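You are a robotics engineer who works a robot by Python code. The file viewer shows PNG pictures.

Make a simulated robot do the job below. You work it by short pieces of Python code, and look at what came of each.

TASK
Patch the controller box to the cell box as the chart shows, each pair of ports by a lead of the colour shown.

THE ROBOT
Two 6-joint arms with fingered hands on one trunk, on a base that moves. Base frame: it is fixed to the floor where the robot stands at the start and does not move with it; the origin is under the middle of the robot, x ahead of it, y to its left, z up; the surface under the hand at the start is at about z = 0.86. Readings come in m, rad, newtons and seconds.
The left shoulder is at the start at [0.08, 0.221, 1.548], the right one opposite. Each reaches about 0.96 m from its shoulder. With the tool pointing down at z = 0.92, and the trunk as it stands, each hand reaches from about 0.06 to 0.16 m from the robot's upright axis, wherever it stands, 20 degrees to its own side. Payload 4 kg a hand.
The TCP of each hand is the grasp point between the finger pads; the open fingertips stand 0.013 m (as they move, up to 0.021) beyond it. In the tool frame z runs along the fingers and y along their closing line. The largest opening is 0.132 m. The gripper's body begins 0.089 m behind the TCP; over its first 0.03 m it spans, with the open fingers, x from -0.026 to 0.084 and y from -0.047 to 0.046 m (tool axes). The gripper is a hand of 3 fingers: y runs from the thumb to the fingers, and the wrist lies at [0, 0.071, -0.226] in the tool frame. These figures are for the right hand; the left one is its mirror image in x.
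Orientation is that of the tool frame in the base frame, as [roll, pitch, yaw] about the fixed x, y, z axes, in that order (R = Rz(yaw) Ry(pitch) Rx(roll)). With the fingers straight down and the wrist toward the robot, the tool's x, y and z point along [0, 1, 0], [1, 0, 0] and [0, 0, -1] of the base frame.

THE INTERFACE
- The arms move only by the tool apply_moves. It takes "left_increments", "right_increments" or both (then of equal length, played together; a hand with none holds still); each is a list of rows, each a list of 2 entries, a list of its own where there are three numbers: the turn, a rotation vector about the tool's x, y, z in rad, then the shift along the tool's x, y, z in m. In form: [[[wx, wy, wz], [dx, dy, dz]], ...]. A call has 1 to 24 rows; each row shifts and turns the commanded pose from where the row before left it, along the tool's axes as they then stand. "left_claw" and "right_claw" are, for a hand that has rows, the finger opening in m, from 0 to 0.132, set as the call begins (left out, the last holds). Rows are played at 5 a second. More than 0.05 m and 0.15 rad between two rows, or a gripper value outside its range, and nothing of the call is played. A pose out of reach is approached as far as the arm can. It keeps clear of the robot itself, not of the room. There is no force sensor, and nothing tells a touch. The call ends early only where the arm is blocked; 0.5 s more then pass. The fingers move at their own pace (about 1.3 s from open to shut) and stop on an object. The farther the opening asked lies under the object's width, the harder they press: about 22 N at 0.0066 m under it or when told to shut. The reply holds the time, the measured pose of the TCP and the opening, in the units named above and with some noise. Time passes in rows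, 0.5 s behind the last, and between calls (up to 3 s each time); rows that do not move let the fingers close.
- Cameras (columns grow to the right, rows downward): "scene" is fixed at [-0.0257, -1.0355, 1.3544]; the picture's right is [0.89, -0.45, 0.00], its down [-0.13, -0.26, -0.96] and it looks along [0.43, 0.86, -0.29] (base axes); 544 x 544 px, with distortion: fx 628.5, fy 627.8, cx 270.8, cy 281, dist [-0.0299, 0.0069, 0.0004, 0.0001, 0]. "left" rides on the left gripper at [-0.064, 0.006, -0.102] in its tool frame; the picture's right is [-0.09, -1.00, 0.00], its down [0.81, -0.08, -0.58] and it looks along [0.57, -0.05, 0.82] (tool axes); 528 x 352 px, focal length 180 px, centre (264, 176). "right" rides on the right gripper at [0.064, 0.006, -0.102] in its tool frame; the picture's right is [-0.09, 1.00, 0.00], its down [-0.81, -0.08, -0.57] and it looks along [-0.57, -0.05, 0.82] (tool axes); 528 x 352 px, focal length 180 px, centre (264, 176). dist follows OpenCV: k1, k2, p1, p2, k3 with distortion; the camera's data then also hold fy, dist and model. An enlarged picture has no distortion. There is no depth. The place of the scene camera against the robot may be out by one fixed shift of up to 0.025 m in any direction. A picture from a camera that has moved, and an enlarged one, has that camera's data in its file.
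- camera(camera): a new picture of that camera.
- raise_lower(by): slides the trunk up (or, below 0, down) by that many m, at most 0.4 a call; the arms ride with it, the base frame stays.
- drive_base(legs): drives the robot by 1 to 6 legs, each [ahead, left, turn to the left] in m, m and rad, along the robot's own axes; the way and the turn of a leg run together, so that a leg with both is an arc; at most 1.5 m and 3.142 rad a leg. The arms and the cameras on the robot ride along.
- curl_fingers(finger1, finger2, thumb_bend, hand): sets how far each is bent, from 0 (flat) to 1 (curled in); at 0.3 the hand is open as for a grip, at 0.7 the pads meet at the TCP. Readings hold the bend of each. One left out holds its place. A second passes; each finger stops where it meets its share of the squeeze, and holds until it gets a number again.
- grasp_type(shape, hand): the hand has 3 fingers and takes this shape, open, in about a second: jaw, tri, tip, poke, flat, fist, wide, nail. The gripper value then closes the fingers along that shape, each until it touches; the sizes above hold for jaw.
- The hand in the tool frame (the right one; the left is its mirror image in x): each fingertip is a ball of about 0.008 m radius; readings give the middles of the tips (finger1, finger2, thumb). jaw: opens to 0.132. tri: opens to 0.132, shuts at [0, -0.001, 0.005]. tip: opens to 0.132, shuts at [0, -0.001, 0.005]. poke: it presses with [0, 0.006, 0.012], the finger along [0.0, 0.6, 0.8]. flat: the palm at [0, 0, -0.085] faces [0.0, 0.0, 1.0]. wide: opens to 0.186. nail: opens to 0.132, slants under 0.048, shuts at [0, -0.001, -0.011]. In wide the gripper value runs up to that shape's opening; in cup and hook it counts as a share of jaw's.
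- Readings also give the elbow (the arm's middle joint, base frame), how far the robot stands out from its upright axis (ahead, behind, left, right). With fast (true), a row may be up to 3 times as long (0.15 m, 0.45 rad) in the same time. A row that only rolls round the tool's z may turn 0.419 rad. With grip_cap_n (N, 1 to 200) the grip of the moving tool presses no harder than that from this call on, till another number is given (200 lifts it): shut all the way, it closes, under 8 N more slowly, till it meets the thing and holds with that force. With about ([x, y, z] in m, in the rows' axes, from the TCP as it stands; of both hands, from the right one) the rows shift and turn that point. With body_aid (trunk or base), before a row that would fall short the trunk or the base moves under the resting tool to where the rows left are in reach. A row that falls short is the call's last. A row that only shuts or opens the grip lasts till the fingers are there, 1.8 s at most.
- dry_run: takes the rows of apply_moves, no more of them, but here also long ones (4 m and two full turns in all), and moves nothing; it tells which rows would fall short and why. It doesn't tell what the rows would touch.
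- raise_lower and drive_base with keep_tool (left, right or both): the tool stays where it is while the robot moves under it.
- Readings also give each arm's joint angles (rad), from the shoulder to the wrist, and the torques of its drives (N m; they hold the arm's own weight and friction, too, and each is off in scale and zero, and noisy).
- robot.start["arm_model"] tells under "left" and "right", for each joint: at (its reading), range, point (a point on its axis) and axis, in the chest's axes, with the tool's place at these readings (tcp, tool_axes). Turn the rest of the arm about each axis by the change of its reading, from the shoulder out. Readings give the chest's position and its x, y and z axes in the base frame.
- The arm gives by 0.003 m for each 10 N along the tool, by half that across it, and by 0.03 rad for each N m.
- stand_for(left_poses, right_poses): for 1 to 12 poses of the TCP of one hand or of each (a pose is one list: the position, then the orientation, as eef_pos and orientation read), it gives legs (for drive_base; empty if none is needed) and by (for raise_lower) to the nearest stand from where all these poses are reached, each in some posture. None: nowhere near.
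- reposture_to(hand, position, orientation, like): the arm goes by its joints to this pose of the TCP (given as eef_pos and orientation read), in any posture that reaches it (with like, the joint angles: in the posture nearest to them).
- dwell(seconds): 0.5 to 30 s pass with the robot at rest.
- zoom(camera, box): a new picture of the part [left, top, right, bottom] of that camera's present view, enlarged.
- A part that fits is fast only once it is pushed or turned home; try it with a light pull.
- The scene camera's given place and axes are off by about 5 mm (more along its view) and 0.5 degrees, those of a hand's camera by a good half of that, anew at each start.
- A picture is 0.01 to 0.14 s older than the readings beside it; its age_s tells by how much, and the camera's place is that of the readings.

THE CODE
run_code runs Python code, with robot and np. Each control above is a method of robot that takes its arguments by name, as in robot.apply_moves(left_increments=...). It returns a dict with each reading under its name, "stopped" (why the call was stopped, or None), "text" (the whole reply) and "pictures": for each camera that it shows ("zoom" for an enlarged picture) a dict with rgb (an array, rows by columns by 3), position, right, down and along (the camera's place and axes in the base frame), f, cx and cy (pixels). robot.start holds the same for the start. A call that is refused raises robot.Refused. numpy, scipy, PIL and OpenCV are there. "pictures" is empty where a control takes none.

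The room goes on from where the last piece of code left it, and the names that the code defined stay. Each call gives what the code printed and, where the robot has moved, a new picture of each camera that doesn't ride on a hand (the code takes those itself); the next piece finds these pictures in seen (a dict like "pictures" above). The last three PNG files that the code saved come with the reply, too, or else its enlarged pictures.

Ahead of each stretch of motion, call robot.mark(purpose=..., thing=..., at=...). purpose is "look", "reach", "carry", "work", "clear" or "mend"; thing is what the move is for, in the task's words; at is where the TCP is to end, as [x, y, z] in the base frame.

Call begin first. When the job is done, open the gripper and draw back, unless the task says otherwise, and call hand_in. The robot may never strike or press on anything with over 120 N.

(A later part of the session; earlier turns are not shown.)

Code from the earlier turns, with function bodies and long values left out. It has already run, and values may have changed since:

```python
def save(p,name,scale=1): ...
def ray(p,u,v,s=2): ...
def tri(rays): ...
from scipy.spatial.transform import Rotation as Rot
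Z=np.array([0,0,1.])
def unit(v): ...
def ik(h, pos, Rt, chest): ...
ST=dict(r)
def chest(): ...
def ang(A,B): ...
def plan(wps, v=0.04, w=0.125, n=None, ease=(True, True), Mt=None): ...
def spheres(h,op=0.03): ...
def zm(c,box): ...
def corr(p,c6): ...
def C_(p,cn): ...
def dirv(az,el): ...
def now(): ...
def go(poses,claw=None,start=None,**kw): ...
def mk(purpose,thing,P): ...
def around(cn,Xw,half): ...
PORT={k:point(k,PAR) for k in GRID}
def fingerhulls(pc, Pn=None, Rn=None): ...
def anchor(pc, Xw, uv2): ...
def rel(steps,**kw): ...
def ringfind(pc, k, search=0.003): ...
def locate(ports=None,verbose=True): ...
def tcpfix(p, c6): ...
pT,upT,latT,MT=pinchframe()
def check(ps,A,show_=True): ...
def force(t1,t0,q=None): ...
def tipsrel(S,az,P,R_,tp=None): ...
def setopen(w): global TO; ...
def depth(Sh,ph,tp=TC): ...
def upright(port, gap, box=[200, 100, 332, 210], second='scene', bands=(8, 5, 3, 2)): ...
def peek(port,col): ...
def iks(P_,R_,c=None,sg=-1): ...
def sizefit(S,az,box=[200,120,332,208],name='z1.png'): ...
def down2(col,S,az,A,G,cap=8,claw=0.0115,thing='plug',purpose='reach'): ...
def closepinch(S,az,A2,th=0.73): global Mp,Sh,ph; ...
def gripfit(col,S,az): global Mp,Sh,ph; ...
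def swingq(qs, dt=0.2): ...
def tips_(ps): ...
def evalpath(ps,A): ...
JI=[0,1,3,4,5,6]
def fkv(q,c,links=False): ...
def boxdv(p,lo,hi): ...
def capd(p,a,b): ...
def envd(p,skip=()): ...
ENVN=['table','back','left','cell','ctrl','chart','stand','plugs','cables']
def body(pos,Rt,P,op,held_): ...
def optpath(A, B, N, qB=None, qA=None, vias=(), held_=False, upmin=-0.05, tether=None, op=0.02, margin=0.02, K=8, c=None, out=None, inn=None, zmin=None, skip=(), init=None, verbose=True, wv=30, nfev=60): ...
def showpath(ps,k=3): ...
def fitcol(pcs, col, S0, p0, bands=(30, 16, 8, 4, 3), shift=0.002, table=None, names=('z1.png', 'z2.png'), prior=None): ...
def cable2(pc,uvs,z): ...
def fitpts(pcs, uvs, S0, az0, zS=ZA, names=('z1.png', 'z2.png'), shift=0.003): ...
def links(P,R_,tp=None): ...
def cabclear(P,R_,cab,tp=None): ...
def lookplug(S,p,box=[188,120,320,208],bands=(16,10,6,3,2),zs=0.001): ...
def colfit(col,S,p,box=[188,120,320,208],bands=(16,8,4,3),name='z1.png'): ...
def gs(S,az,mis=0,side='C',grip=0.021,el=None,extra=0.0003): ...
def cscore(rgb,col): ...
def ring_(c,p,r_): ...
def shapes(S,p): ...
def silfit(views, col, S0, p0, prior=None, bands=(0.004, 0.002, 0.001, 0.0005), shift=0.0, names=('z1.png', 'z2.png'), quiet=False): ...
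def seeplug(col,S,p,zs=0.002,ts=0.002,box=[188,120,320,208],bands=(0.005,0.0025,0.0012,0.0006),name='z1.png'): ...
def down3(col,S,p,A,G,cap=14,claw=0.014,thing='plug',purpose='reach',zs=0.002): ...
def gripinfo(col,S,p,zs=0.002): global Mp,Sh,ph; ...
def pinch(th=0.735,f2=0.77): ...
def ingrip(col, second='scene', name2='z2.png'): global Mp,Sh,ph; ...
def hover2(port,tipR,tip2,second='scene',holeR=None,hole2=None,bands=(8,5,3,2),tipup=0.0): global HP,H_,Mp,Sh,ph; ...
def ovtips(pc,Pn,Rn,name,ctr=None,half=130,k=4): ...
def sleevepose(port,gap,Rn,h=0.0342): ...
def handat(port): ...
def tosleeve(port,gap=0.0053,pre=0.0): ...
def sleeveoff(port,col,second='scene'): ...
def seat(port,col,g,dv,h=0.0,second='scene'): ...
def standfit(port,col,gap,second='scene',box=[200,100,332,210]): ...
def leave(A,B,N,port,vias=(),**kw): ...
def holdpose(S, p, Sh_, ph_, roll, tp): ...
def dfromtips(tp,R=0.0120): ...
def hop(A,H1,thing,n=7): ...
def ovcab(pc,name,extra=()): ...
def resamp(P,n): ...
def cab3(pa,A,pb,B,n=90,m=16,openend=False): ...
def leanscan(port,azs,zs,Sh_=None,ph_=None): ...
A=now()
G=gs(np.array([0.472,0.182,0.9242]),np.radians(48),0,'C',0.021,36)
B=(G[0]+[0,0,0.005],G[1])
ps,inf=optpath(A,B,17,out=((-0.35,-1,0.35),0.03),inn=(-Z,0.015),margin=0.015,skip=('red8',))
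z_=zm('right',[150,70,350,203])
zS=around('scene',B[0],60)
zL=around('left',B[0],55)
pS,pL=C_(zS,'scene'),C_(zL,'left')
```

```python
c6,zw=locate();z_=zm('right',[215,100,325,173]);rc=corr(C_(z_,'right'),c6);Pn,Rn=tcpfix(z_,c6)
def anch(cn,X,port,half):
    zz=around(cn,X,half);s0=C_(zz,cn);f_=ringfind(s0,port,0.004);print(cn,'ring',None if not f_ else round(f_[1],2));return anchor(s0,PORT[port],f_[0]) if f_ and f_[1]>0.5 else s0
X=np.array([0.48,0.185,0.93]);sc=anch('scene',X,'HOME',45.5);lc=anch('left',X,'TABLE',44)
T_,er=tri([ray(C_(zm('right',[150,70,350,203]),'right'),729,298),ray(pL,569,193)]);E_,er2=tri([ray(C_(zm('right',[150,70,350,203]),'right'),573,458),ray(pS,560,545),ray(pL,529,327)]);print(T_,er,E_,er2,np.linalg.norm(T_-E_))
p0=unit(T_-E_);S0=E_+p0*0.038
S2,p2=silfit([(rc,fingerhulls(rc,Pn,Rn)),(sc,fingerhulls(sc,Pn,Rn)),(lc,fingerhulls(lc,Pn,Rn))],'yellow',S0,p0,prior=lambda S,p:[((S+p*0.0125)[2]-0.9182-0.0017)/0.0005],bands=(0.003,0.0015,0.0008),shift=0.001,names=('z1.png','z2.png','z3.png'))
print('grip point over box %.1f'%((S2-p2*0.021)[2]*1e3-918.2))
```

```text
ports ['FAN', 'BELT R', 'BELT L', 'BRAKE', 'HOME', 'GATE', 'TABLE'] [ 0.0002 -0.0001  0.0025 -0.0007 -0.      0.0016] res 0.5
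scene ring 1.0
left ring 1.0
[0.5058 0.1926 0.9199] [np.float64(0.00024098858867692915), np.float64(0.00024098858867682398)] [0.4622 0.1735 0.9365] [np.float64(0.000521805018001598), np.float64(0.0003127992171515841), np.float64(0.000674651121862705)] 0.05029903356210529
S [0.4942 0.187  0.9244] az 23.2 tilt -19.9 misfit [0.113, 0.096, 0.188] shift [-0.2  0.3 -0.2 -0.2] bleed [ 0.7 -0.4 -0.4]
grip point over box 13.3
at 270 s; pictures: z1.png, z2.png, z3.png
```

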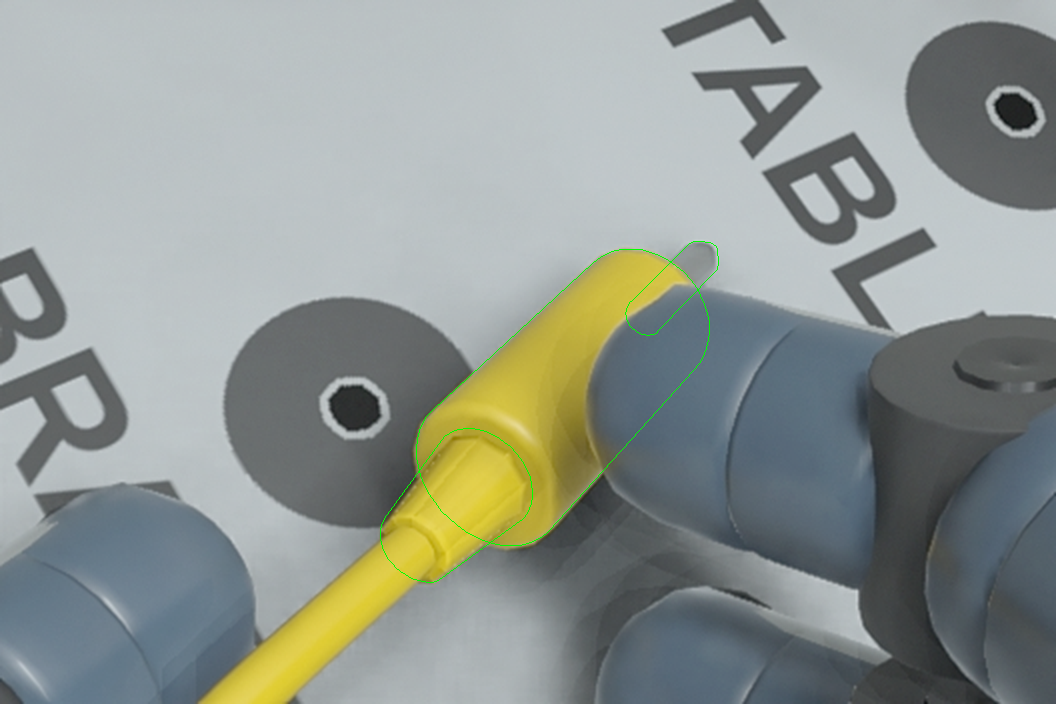

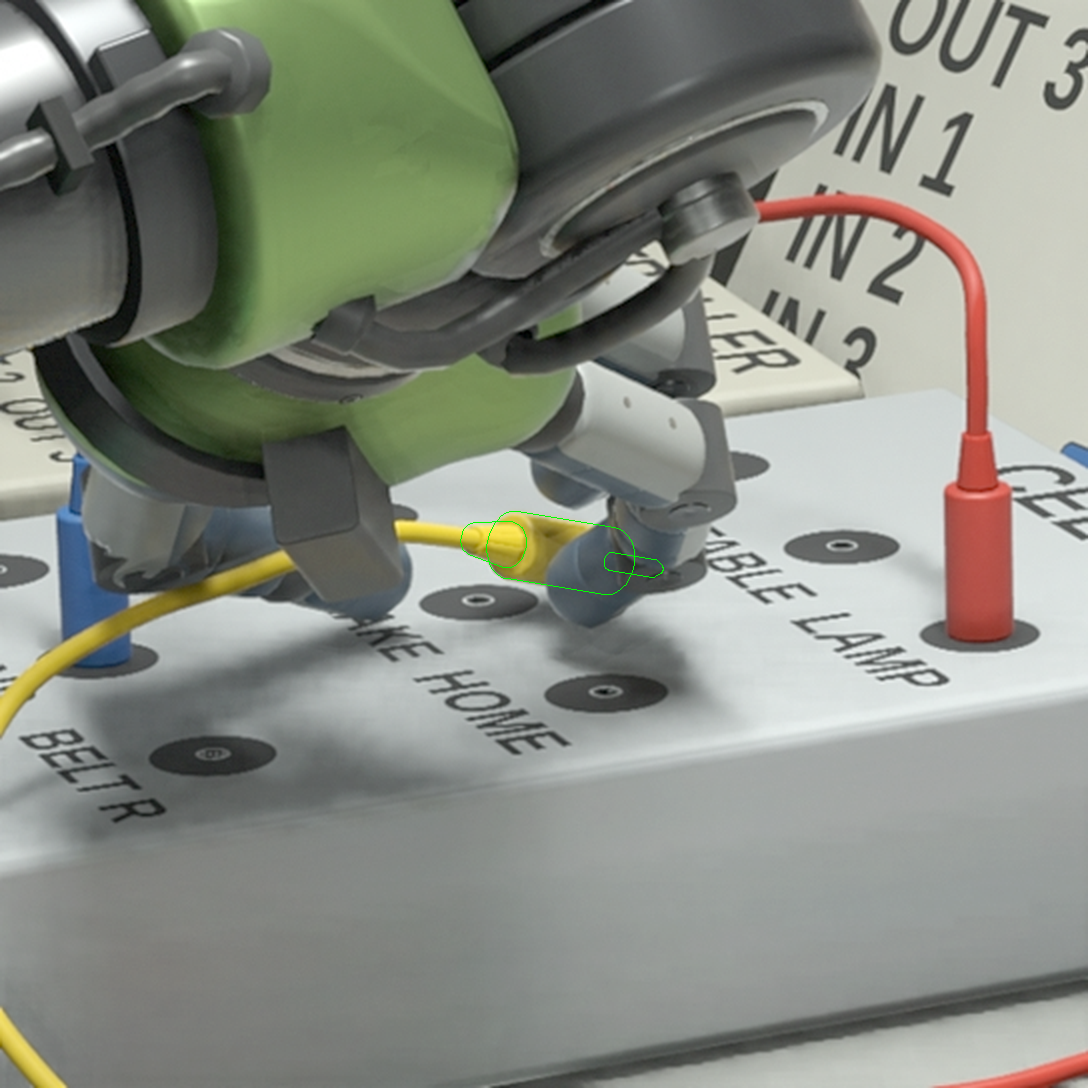

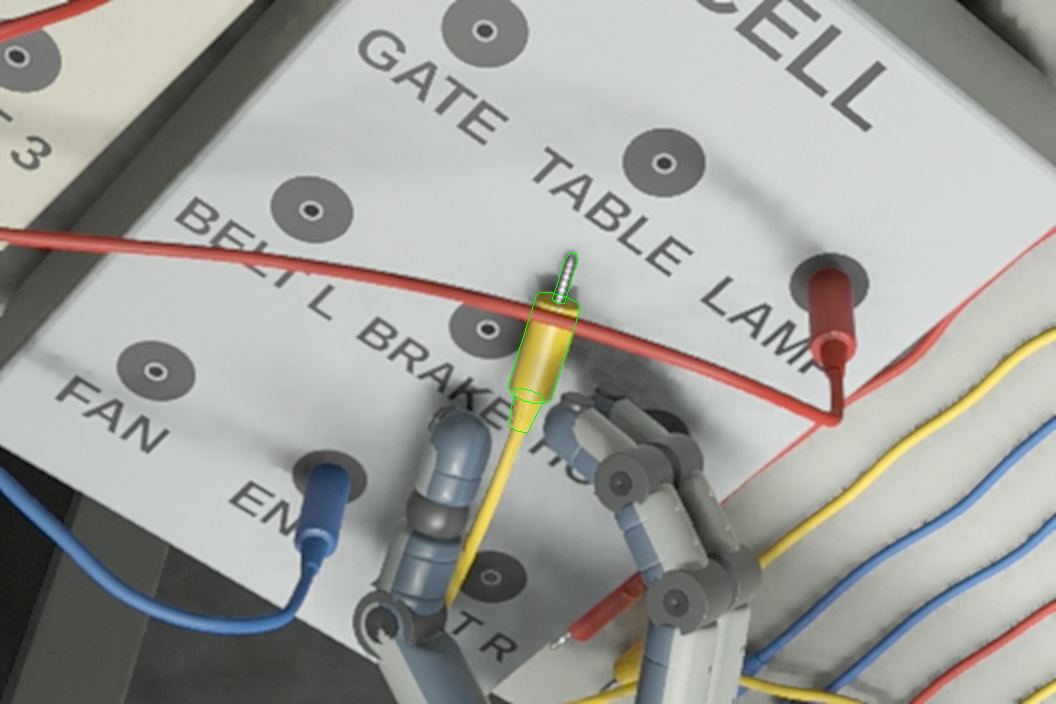

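```python
TP0=np.array([[0.0121,0.021,0.0052],[-0.0121,0.0118,0.0032],[0,-0.009,0.0039]])
def inhand(el,mis=0,d=0.0005,grip=0.021,tp=TP0):
    c=unit(tp[1]-tp[2]);z_=unit(Z-c*c[2]);x_=np.cross(c,z_);x_*=np.sign(x_[0]);e=np.radians(el);p_=np.cos(e)*z_+np.sin(e)*x_;up=np.cos(e)*x_-np.sin(e)*z_
    p_=Rot.from_rotvec(-up*np.radians(mis)).apply(p_);M=tp[2]+0.54*(tp[1]-tp[2])-up*d;return M+p_*grip,p_
def bodyclear(P,R_,c=None,op=0.02,held_=False):
    c=c or chest();s=[x for x in ik('right',P,R_,c) if x[0][5]<0]
    if not s: return 'out of reach'
    q=s[0][0];pe,Re,Pe=fkv(q[JI][None],c,True);b,rad=body(pe,Re,Pe,op,held_);D=(envd(b)-rad[:,None])[0].min(0)
    return np.round(q,2).tolist(),round(float(s[0][1]),2),{n:int(v*1e3) for n,v in zip(ENVN,D) if v<0.04}
Sg,pg=S2,p2
for el in(30,35):
  for mis in(0,6,12):
    a,b=inhand(el,mis);G=holdpose(Sg,pg,a,b,0,TP0);print(el,mis,np.round(depth(a,b,TP0),1),np.round(G[1][:,2],2),bodyclear(*G),np.round((G[0]+TP0@G[1].T)[:,2]*1e3-918.2,1),'turn %.0f'%np.degrees(ang(G[1],Rn)))
```

```text
30 0 [ 0.5 21.  30. ] [ 0.58  0.28 -0.76] ([-0.38, -0.1, 0.0, 1.98, 0.63, -1.6, 0.9], 0.4, {'cell': 1, 'plugs': -14, 'cables': 1}) [28.8 13.8 13.8] turn 25
30 6 [ 0.5 21.1 30.9] [ 0.54  0.36 -0.76] ([-0.32, -0.08, 0.0, 1.95, 0.7, -1.68, 0.79], 0.33, {'cell': 2, 'plugs': -7, 'cables': 9}) [28.6 13.4 14.3] turn 20
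30 12 [ 0.5 21.2 32.8] [ 0.49  0.44 -0.76] ([-0.28, -0.05, 0.0, 1.92, 0.76, -1.76, 0.69], 0.25, {'cell': 3, 'plugs': 0, 'cables': 18}) [28.4 13.  14.7] turn 16
35 0 [ 0.5 21.  35. ] [ 0.52  0.25 -0.82] ([-0.38, -0.04, 0.0, 1.95, 0.63, -1.69, 0.97], 0.31, {'cell': 2, 'plugs': -7, 'cables': 4}) [27.  13.8 13.8] turn 28
35 6 [ 0.5 21.1 35.8] [ 0.48  0.33 -0.82] ([-0.33, -0.03, 0.0, 1.93, 0.69, -1.76, 0.86], 0.24, {'cell': 2, 'plugs': -3, 'cables': 11}) [26.7 13.4 14.3] turn 23
35 12 [ 0.5 21.2 37.4] [ 0.43  0.4  -0.81] ([-0.29, -0.0, 0.0, 1.89, 0.75, -1.84, 0.77], 0.17, {'cell': 3, 'plugs': 3, 'cables': 19}) [26.6 13.  14.7] turn 20
at 270 s; pictures: none, as the robot has not moved
```

```python
def plugclear(P,R_,S,p,tp=None):
    out=[]
    for pts,r_ in links(P,R_,tp):
        e=pts-S;ax=-e@p;rad=np.linalg.norm(e+np.outer(ax,p),axis=1);g=[]
        for a0,a1,rr in[(-0.014,0,0.0017),(0,0.0282,0.006),(0.0282,0.038,0.004),(0.038,0.06,0.002)]:
            da=np.maximum(np.maximum(a0-ax,ax-a1),0);g.append((np.hypot(np.maximum(rad-rr,0),da)-r_).min())
        out.append(round(float(min(g)*1e3),1))
    return out
Sh,ph=inhand(35,6);G=holdpose(Sg,pg,Sh,ph,0,TP0);A=(Pn,Rn);setopen(0.019);ps=plan([A,G],Mt=MT,n=6)
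print([plugclear(*p_,Sg,pg) for p_ in [A]+ps])
mk('mend','yellow lead, grip the plug anew',G[0]);go(ps,start=A,claw=0.019,grip_cap_n=14)
def threeview(col,S,p,prior=None,ports=('HOME','TABLE'),box=[205,110,325,190],views='rsl',bands=(0.003,0.0015,0.0008)):
    c6,zw=locate(verbose=False);z_=zm('right',box);rc=corr(C_(z_,'right'),c6);Pn,Rn=tcpfix(z_,c6);V=[rc]
    if 's' in views: V.append(anch('scene',S,ports[0],45.5))
    if 'l' in views: V.append(anch('left',S,ports[1],44))
    S2,p2=silfit([(v,fingerhulls(v,Pn,Rn)) for v in V],col,S,p,prior=prior or (lambda S_,p_:(S_-S)/0.01),bands=bands,shift=0.001,names=('z1.png','z2.png','z3.png')[:len(V)])
    print('d,grip,angle',np.round(depth(Rn.T@(S2-Pn),Rn.T@p2,np.array(ST['right_fingertips'])),1),'closed',np.round(depth(Rn.T@(S2-Pn),Rn.T@p2,TP0),1),'gaps',plugclear(Pn,Rn,S2,p2,ST['right_fingertips']));return S2,p2,(Pn,Rn)
S2,p2,A=threeview('yellow',Sg,pg,prior=lambda S,p:[((S+p*0.0125)[2]-0.9182-0.0017)/0.0005])
```

```text
[[8.5, 4.3], [7.8, 4.6], [6.6, 4.2], [5.2, 4.4], [3.9, 4.4], [3.0, 5.0], [2.6, 5.6]]
t 271.7 err [0.2918 1.0326 4.9978] mm [ 0.0016 -0.0022  0.0042] w 0.0188 cz 1.4378
scene ring 1.0
left ring 1.0
S [0.4998 0.1902 0.9203] az 8.1 tilt 0.1 misfit [0.174, 0.136, 0.17] shift [-1.1 -3.8 -1.6  3.3] bleed [ 1.7  0.5 -0.2]
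d,grip,angle [12.9 26.5 58.8] closed [14.1 24.7 58.8] gaps [11.0, 4.0]
at 272 s; pictures: scene, z1.png, z2.png, z3.png
```

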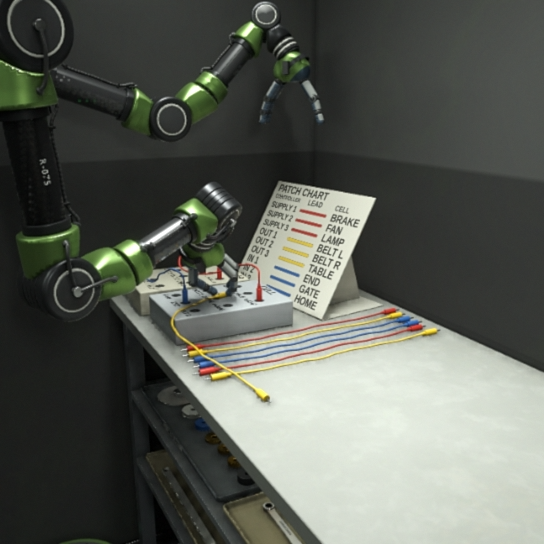

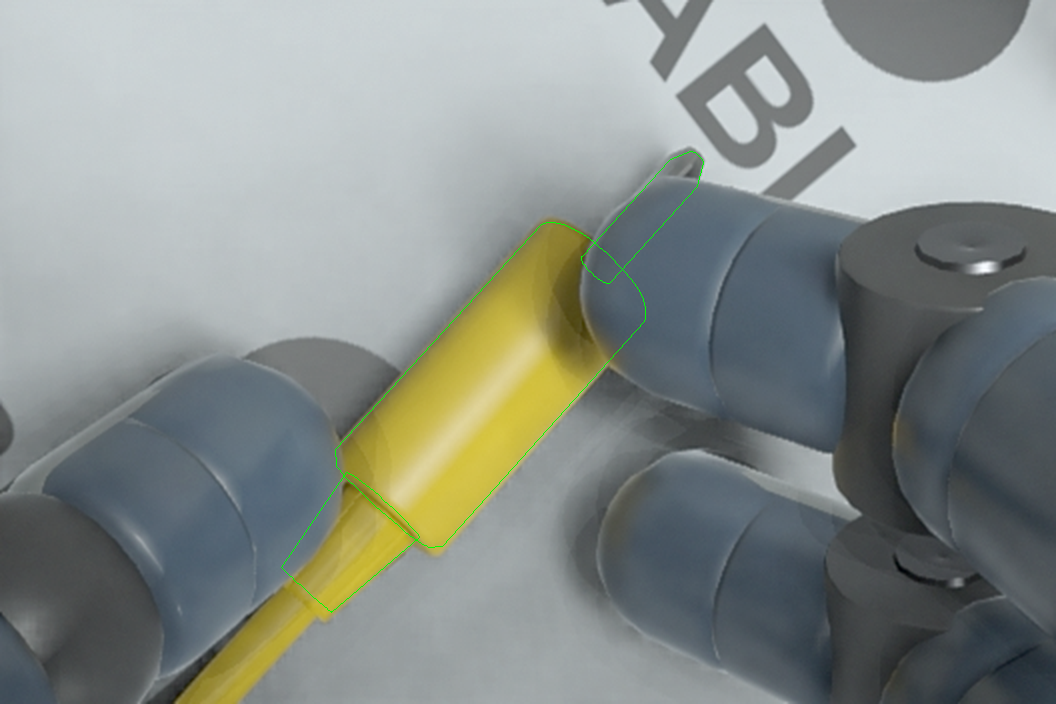

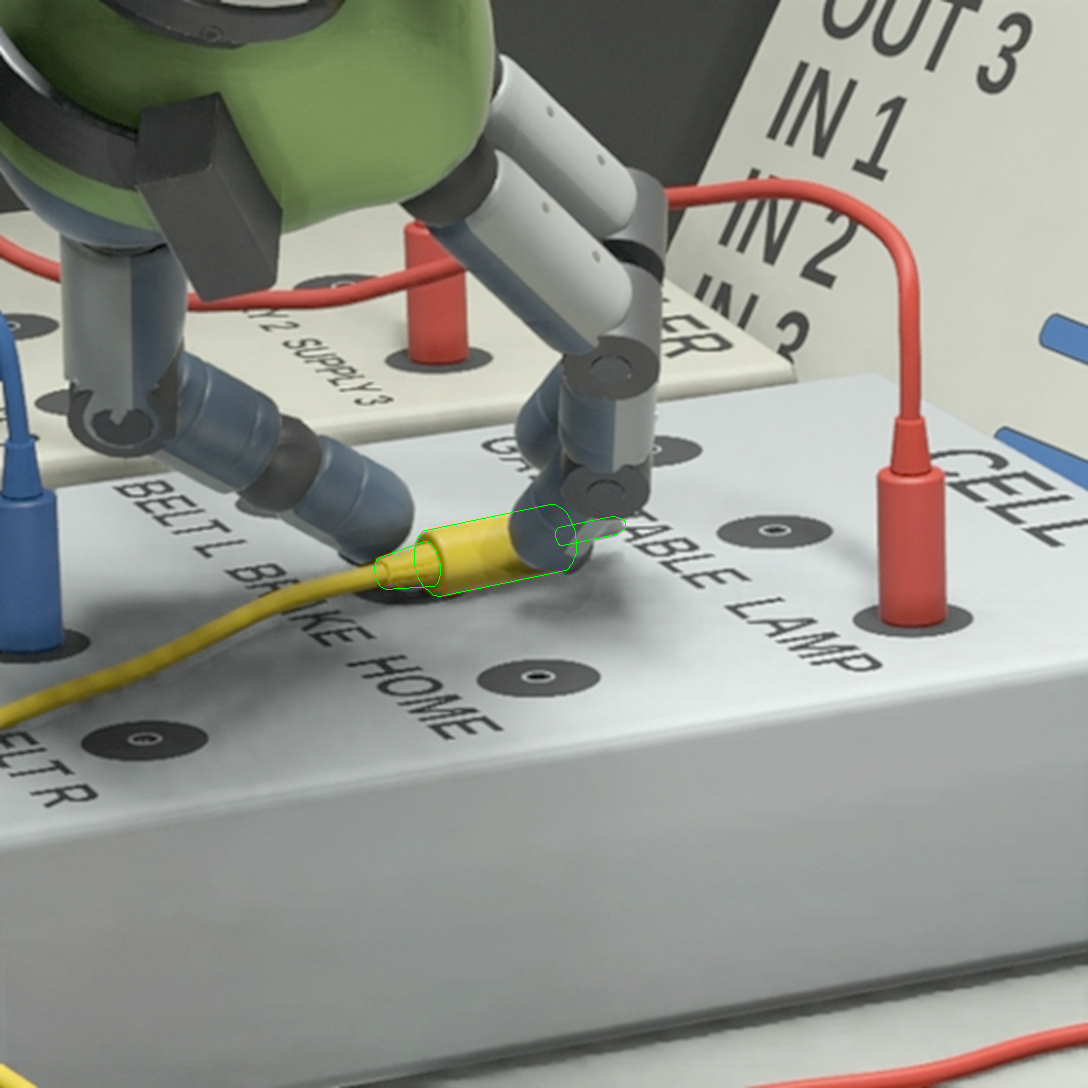

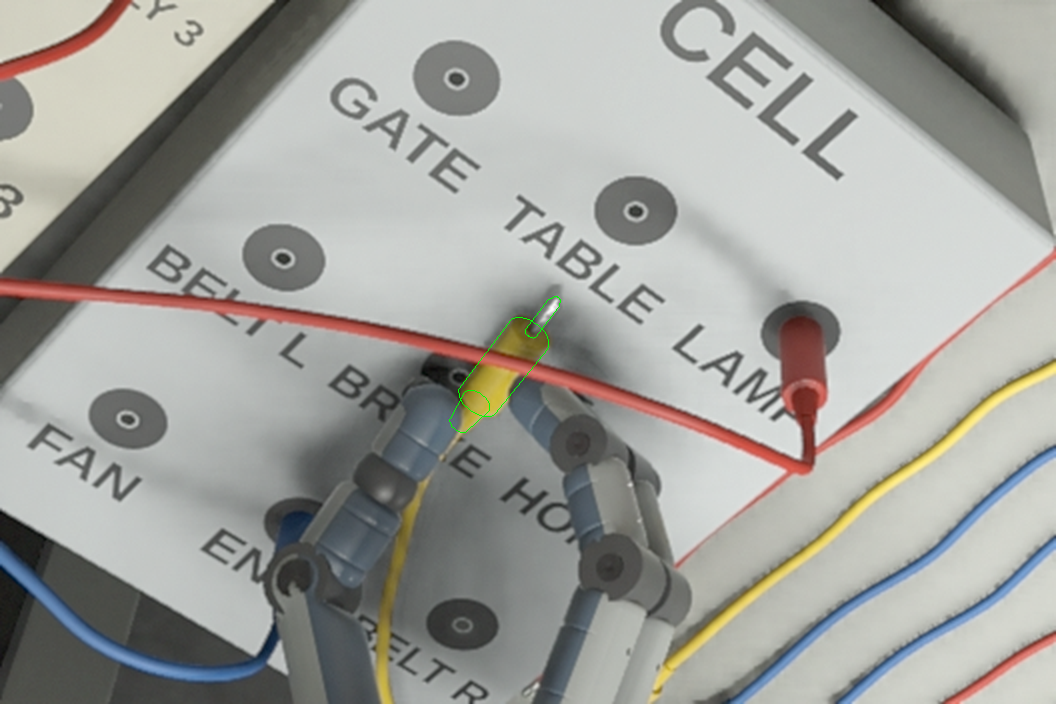

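```python
S2,p2,A=threeview('yellow',np.array([0.498,0.189,0.9242]),dirv(np.radians(9),0),prior=lambda S,p:[(S[2]-0.9242)/0.0002,p[2]/0.02])
az=np.arctan2(p2[1],p2[0]);setopen(0.014);c,rad=spheres('right',0.02);print(np.round(np.c_[c,rad],3).tolist())
for el in(38,44,50):
    for mis in(-12,-6,0,6,12,18):
        G=gs(S2,az,mis,'C',0.021,el);p=G[0]+c@G[1].T;dp=capd(p,PORT['END'],PORT['END']+[0,0,0.038])-0.005-rad
        print(el,mis,bodyclear(*G),'END body %d sphere %d'%(dp.min()*1e3,dp.argmin()))
```

```text
scene ring 1.0
left ring 1.0
S [0.499  0.1904 0.9242] az 8.2 tilt 0.3 misfit [0.078, 0.131, 0.163] shift [-0.1 -0.2 -0.6  0.5] bleed [ 0.6  0.5 -0.1]
d,grip,angle [ 9.1 25.7 59.1] closed [10.3 23.8 59.1] gaps [9.3, 1.3]
[[0.012, 0.018, 0.005, 0.009], [-0.012, 0.018, 0.005, 0.009], [0.0, -0.018, 0.004, 0.009], [0.012, 0.029, -0.045, 0.014], [-0.012, 0.029, -0.045, 0.014], [0.0, -0.029, -0.045, 0.014], [0.0, -0.012, -0.122, 0.038], [0.0, 0.015, -0.125, 0.038], [0.066, 0.006, -0.107, 0.02], [0.0, 0.035, -0.18, 0.042], [0.0, 0.071, -0.226, 0.055]]
38 -12 ([-0.61, -0.25, 0.0, 2.0, 0.32, -0.87, 1.46], 0.57, {'cell': -1, 'plugs': -15, 'cables': -10}) END body 10 sphere 6
38 -6 ([-0.55, -0.26, 0.0, 2.0, 0.48, -0.93, 1.26], 0.57, {'cell': -1, 'plugs': -14, 'cables': -5}) END body 10 sphere 6
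38 0 ([-0.48, -0.26, 0.0, 2.0, 0.6, -1.02, 1.09], 0.57, {'cell': -1, 'plugs': -11, 'cables': -7}) END body 12 sphere 6
38 6 ([-0.42, -0.25, 0.0, 1.99, 0.7, -1.12, 0.94], 0.58, {'cell': -1, 'plugs': -17, 'cables': -13}) END body 15 sphere 6
38 12 ([-0.36, -0.23, 0.0, 1.97, 0.78, -1.23, 0.81], 0.59, {'cell': -1, 'plugs': -24, 'cables': -9}) END body 14 sphere 5
38 18 ([-0.3, -0.2, 0.0, 1.95, 0.84, -1.35, 0.7], 0.62, {'cell': -1, 'plugs': -18, 'cables': -2}) END body 13 sphere 5
44 -12 ([-0.57, -0.21, 0.0, 2.01, 0.39, -1.01, 1.47], 0.56, {'cell': 0, 'plugs': -8, 'cables': -2}) END body 18 sphere 6
44 -6 ([-0.51, -0.22, 0.0, 2.01, 0.51, -1.08, 1.31], 0.56, {'cell': 0, 'plugs': -8, 'cables': 0}) END body 18 sphere 6
44 0 ([-0.46, -0.21, 0.0, 2.0, 0.61, -1.16, 1.16], 0.56, {'cell': 0, 'plugs': -6, 'cables': -4}) END body 19 sphere 6
44 6 ([-0.4, -0.2, 0.0, 1.99, 0.69, -1.26, 1.03], 0.58, {'cell': 0, 'plugs': -12, 'cables': -7}) END body 19 sphere 5
44 12 ([-0.35, -0.17, 0.0, 1.97, 0.76, -1.36, 0.91], 0.59, {'cell': 0, 'plugs': -17, 'cables': -5}) END body 17 sphere 5
44 18 ([-0.31, -0.15, 0.0, 1.95, 0.81, -1.46, 0.81], 0.55, {'cell': -1, 'plugs': -15, 'cables': 0}) END body 16 sphere 5
50 -12 ([-0.53, -0.17, 0.0, 2.01, 0.45, -1.14, 1.5], 0.56, {'cell': 0, 'plugs': 0, 'cables': 6}) END body 26 sphere 6
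50 -6 ([-0.48, -0.16, 0.0, 2.0, 0.55, -1.21, 1.36], 0.56, {'cell': 0, 'plugs': 0, 'cables': 7}) END body 26 sphere 6
50 0 ([-0.43, -0.15, 0.0, 1.99, 0.63, -1.29, 1.23], 0.57, {'cell': 0, 'plugs': 0, 'cables': 3}) END body 26 sphere 5
50 6 ([-0.39, -0.14, 0.0, 1.98, 0.69, -1.38, 1.11], 0.59, {'cell': 0, 'plugs': -5, 'cables': 1}) END body 23 sphere 5
50 12 ([-0.35, -0.12, 0.0, 1.96, 0.75, -1.48, 1.01], 0.53, {'cell': 0, 'plugs': -8, 'cables': 1}) END body 21 sphere 5
50 18 ([-0.31, -0.09, 0.0, 1.93, 0.79, -1.57, 0.91], 0.44, {'cell': -1, 'plugs': -8, 'cables': 5}) END body 20 sphere 5
at 272 s; pictures: z1.png, z2.png, z3.png
```

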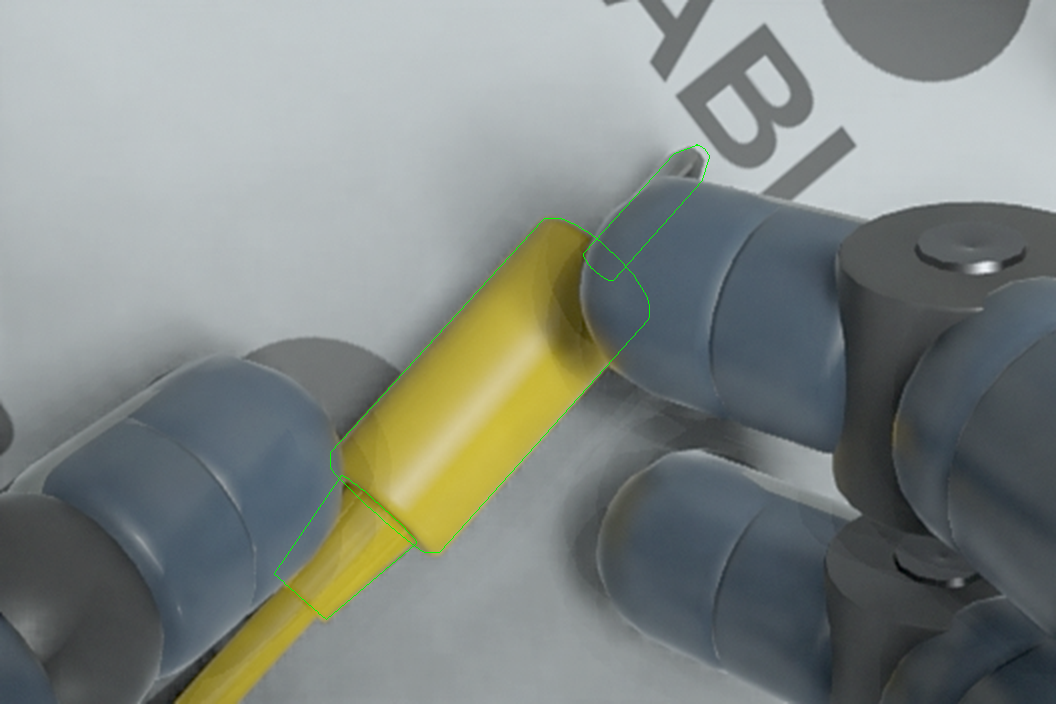

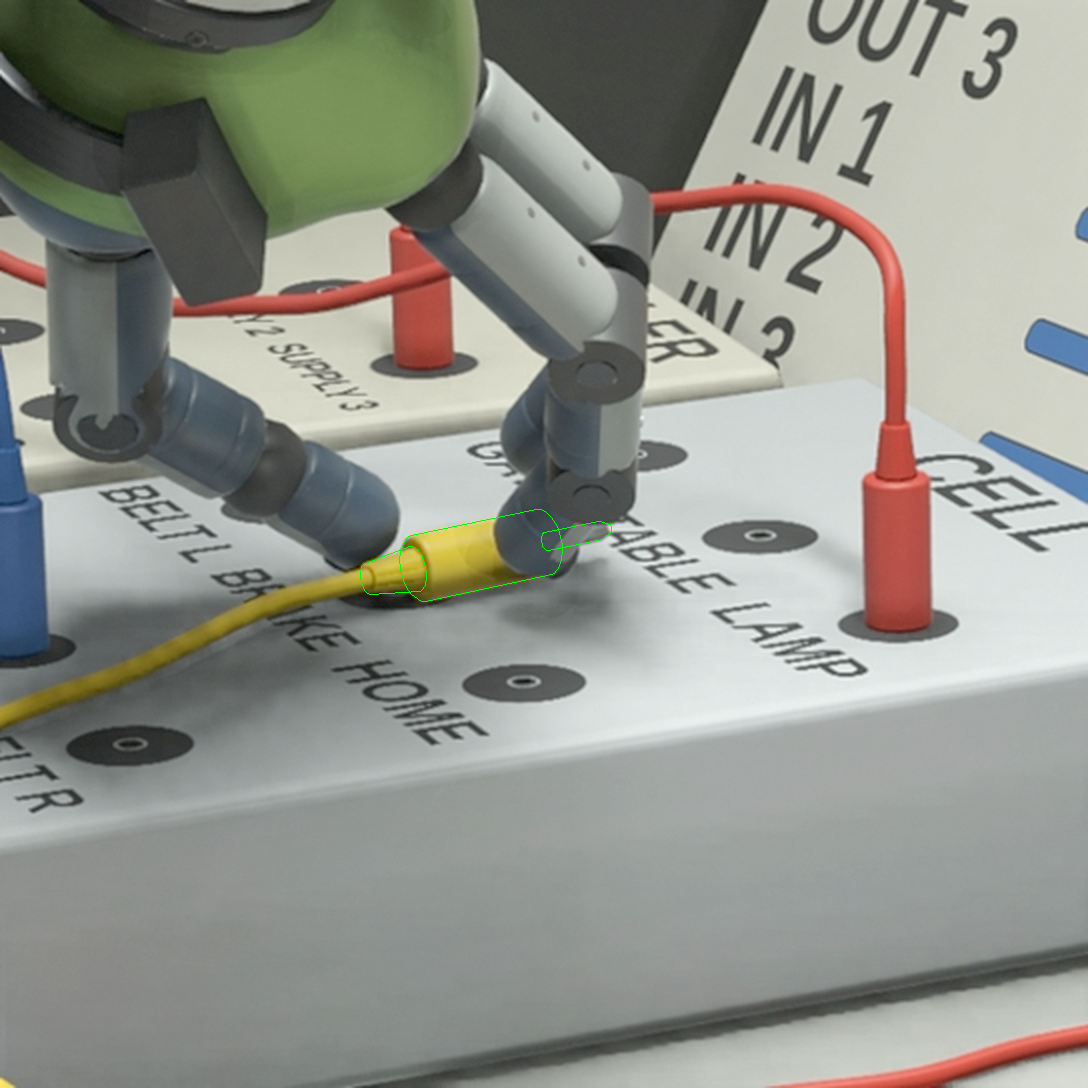

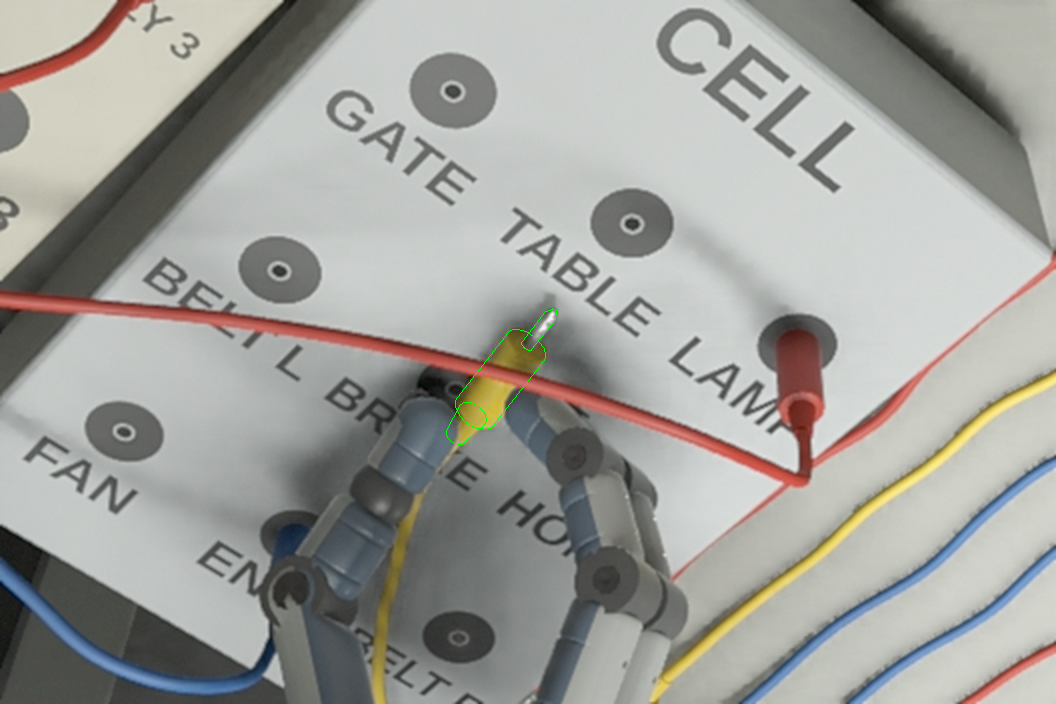

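```python
Sg,pg=S2.copy(),dirv(az,0);G=gs(Sg,az,0,'C',0.021,43);ps=plan([A,(G[0]+[0,0,0.008],G[1]),G],Mt=MT,n=8)
setopen(0.016);print([plugclear(*p_,Sg,pg) for p_ in [A]+ps]);setopen(0.014)
mk('mend','yellow lead, grip the plug anew',G[0]);t0=ST['right_joint torques'];go(ps,start=A,claw=0.015,grip_cap_n=14);print('force',force(ST['right_joint torques'],t0))
S2,p2,A=threeview('yellow',Sg,pg,prior=lambda S,p:[(S[2]-0.9242)/0.0002,p[2]/0.02]);print(tipsrel(S2,np.arctan2(p2[1],p2[0]),*A,tp=ST['right_fingertips']).tolist(),'wanted',tipsrel(Sg,az,*G).tolist())
```

```text
[[9.0, -0.7], [8.7, -0.4], [8.1, 0.8], [7.5, 2.7], [6.9, 4.4], [6.4, 5.7], [6.1, 6.5], [5.9, 6.8], [3.4, 3.6]]
t 273.8 err [ 0.3115 -0.0766  4.8816] mm [0.0042 0.0016 0.0019] w 0.0146 cz 1.4385
force [-1.3964 -1.944  -1.0537]
scene ring 1.0
left ring 1.0
S [0.4994 0.1901 0.9242] az 8.9 tilt -0.7 misfit [0.094, 0.154, 0.166] shift [-0.3  0.1 -0.5  0.1] bleed [ 0.5  0.3 -0.2]
d,grip,angle [ 4.3 21.6 42.3] closed [ 5.6 21.6 42.3] gaps [1.3, 4.3]
[[6.2, -7.9, 20.1], [20.9, -14.7, 3.3], [22.2, 18.5, 6.2]] wanted [[5.2, -7.7, 18.4], [20.0, -16.0, 1.7], [22.0, 17.4, 4.4]]
at 274 s; pictures: scene, z1.png, z2.png, z3.png
```

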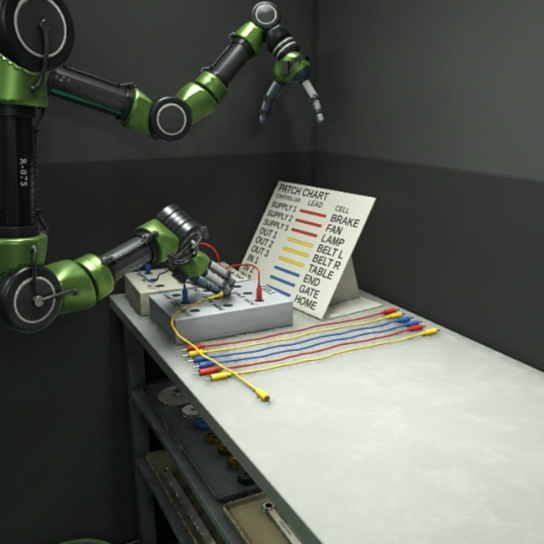

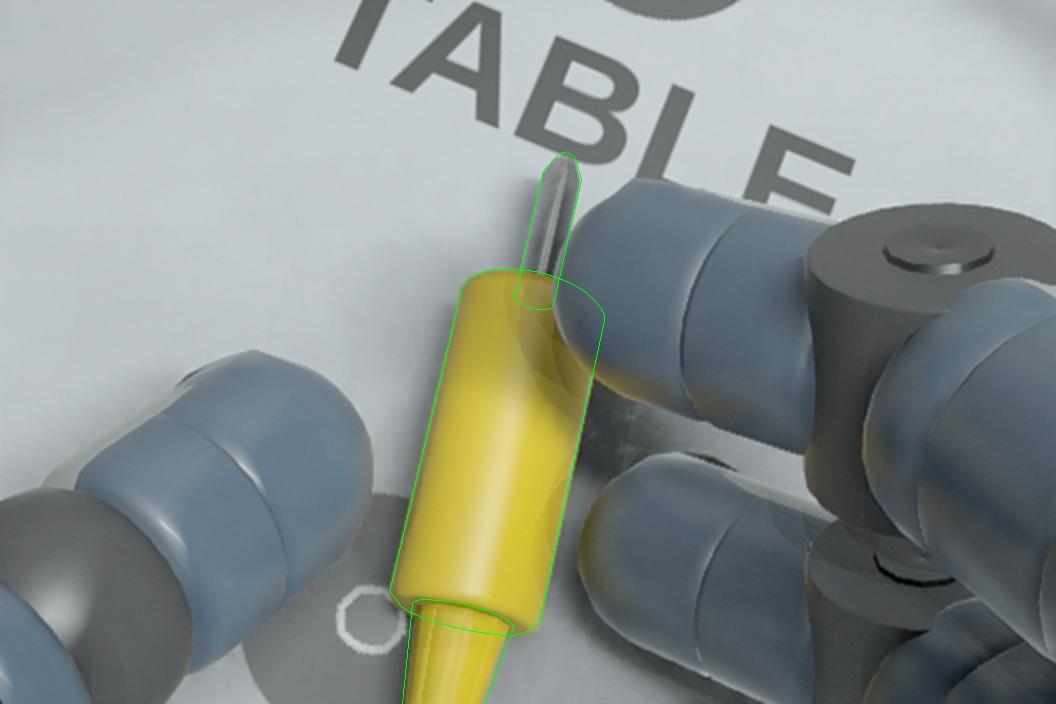

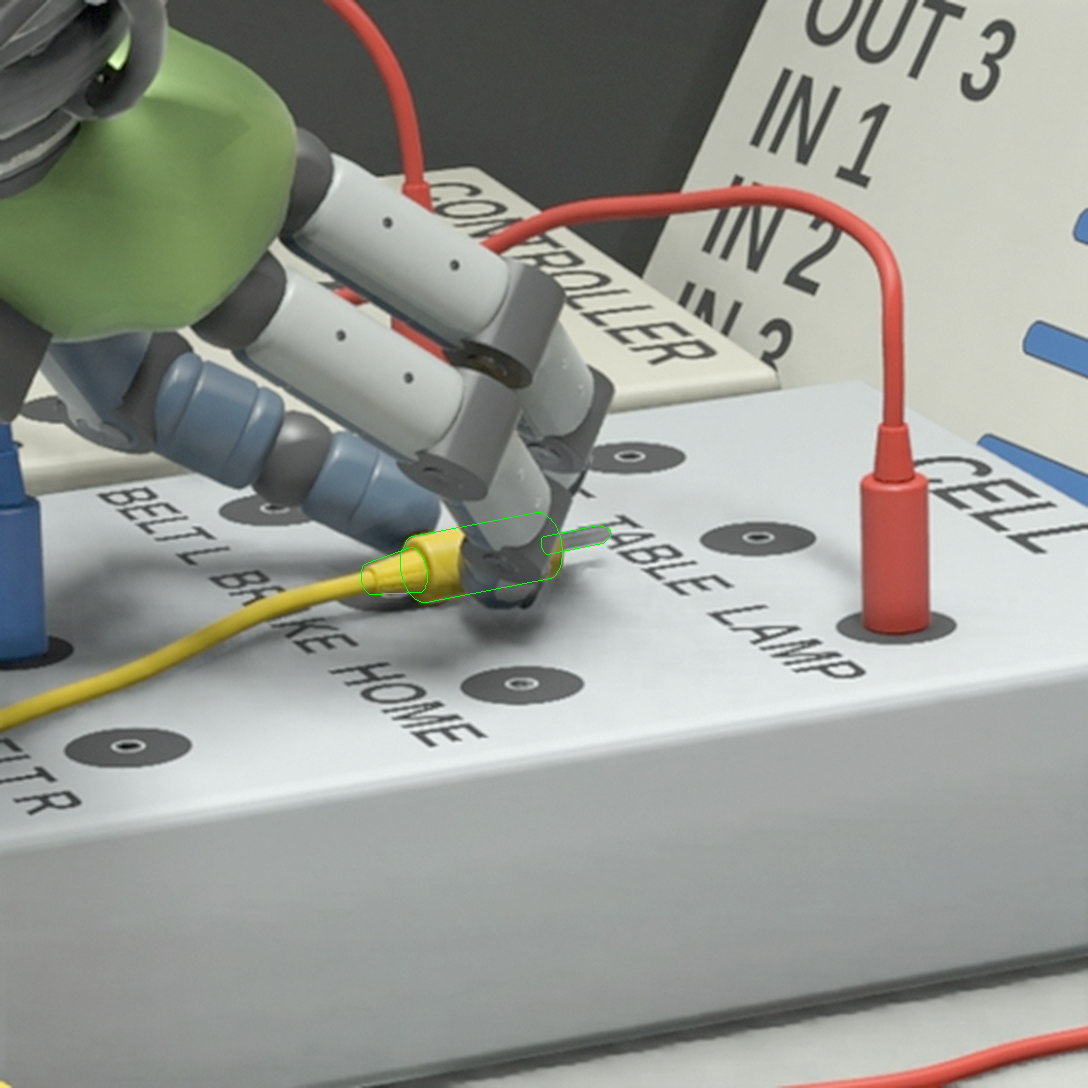

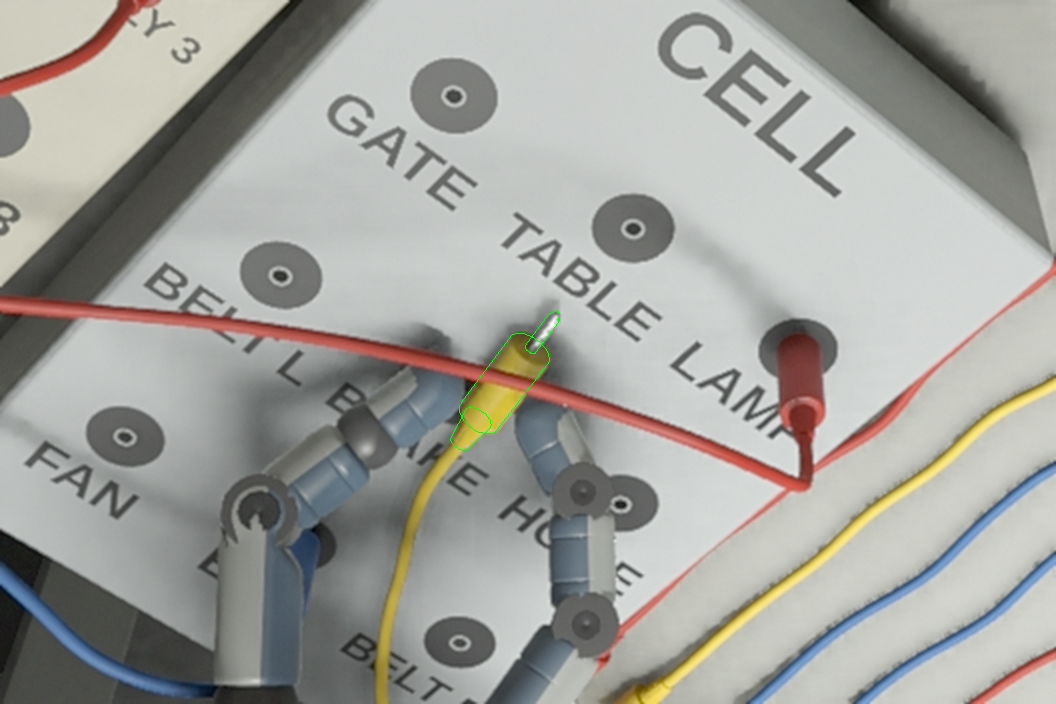

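```python
left_=np.cross(Z,pg);t0=ST['right_joint torques'];rel([-left_*0.0012+pg*0.0005-Z*0.0021]);print('force',force(ST['right_joint torques'],t0))
S3,p3,A=threeview('yellow',S2,p2,prior=lambda S,p:[(S[2]-0.9242)/0.0002,p[2]/0.02]);print(tipsrel(S3,np.arctan2(p3[1],p3[0]),*A,tp=ST['right_fingertips']).tolist())
```

```text
t 274.5 None moved [ 0.245  -1.2935 -0.5409] asked [ 0.6661 -1.1164 -2.1   ] [[0.0112, 0.0153, 0.0045], [-0.0121, 0.0146, 0.0046], [-0.0003, -0.0166, 0.0043]] [0.66, 0.66, 0.65] [1.03, 0.96, -1.4, 4.05, 0.06, -0.21, 0.58]
force [-0.0291 -0.3825 -4.6158]
scene ring 1.0
left ring 1.0
S [0.4994 0.1901 0.9242] az 8.8 tilt -0.8 misfit [0.095, 0.16, 0.163] shift [-0.5  0.3 -0.3  0.1] bleed [ 0.6  0.1 -0.2]
d,grip,angle [ 3.9 21.1 42. ] closed [ 5.3 21.  42. ] gaps [1.9, 3.4]
[[5.8, -8.6, 19.7], [20.4, -15.4, 2.9], [21.8, 17.8, 5.7]]
at 275 s; pictures: scene, z1.png, z2.png, z3.png
```

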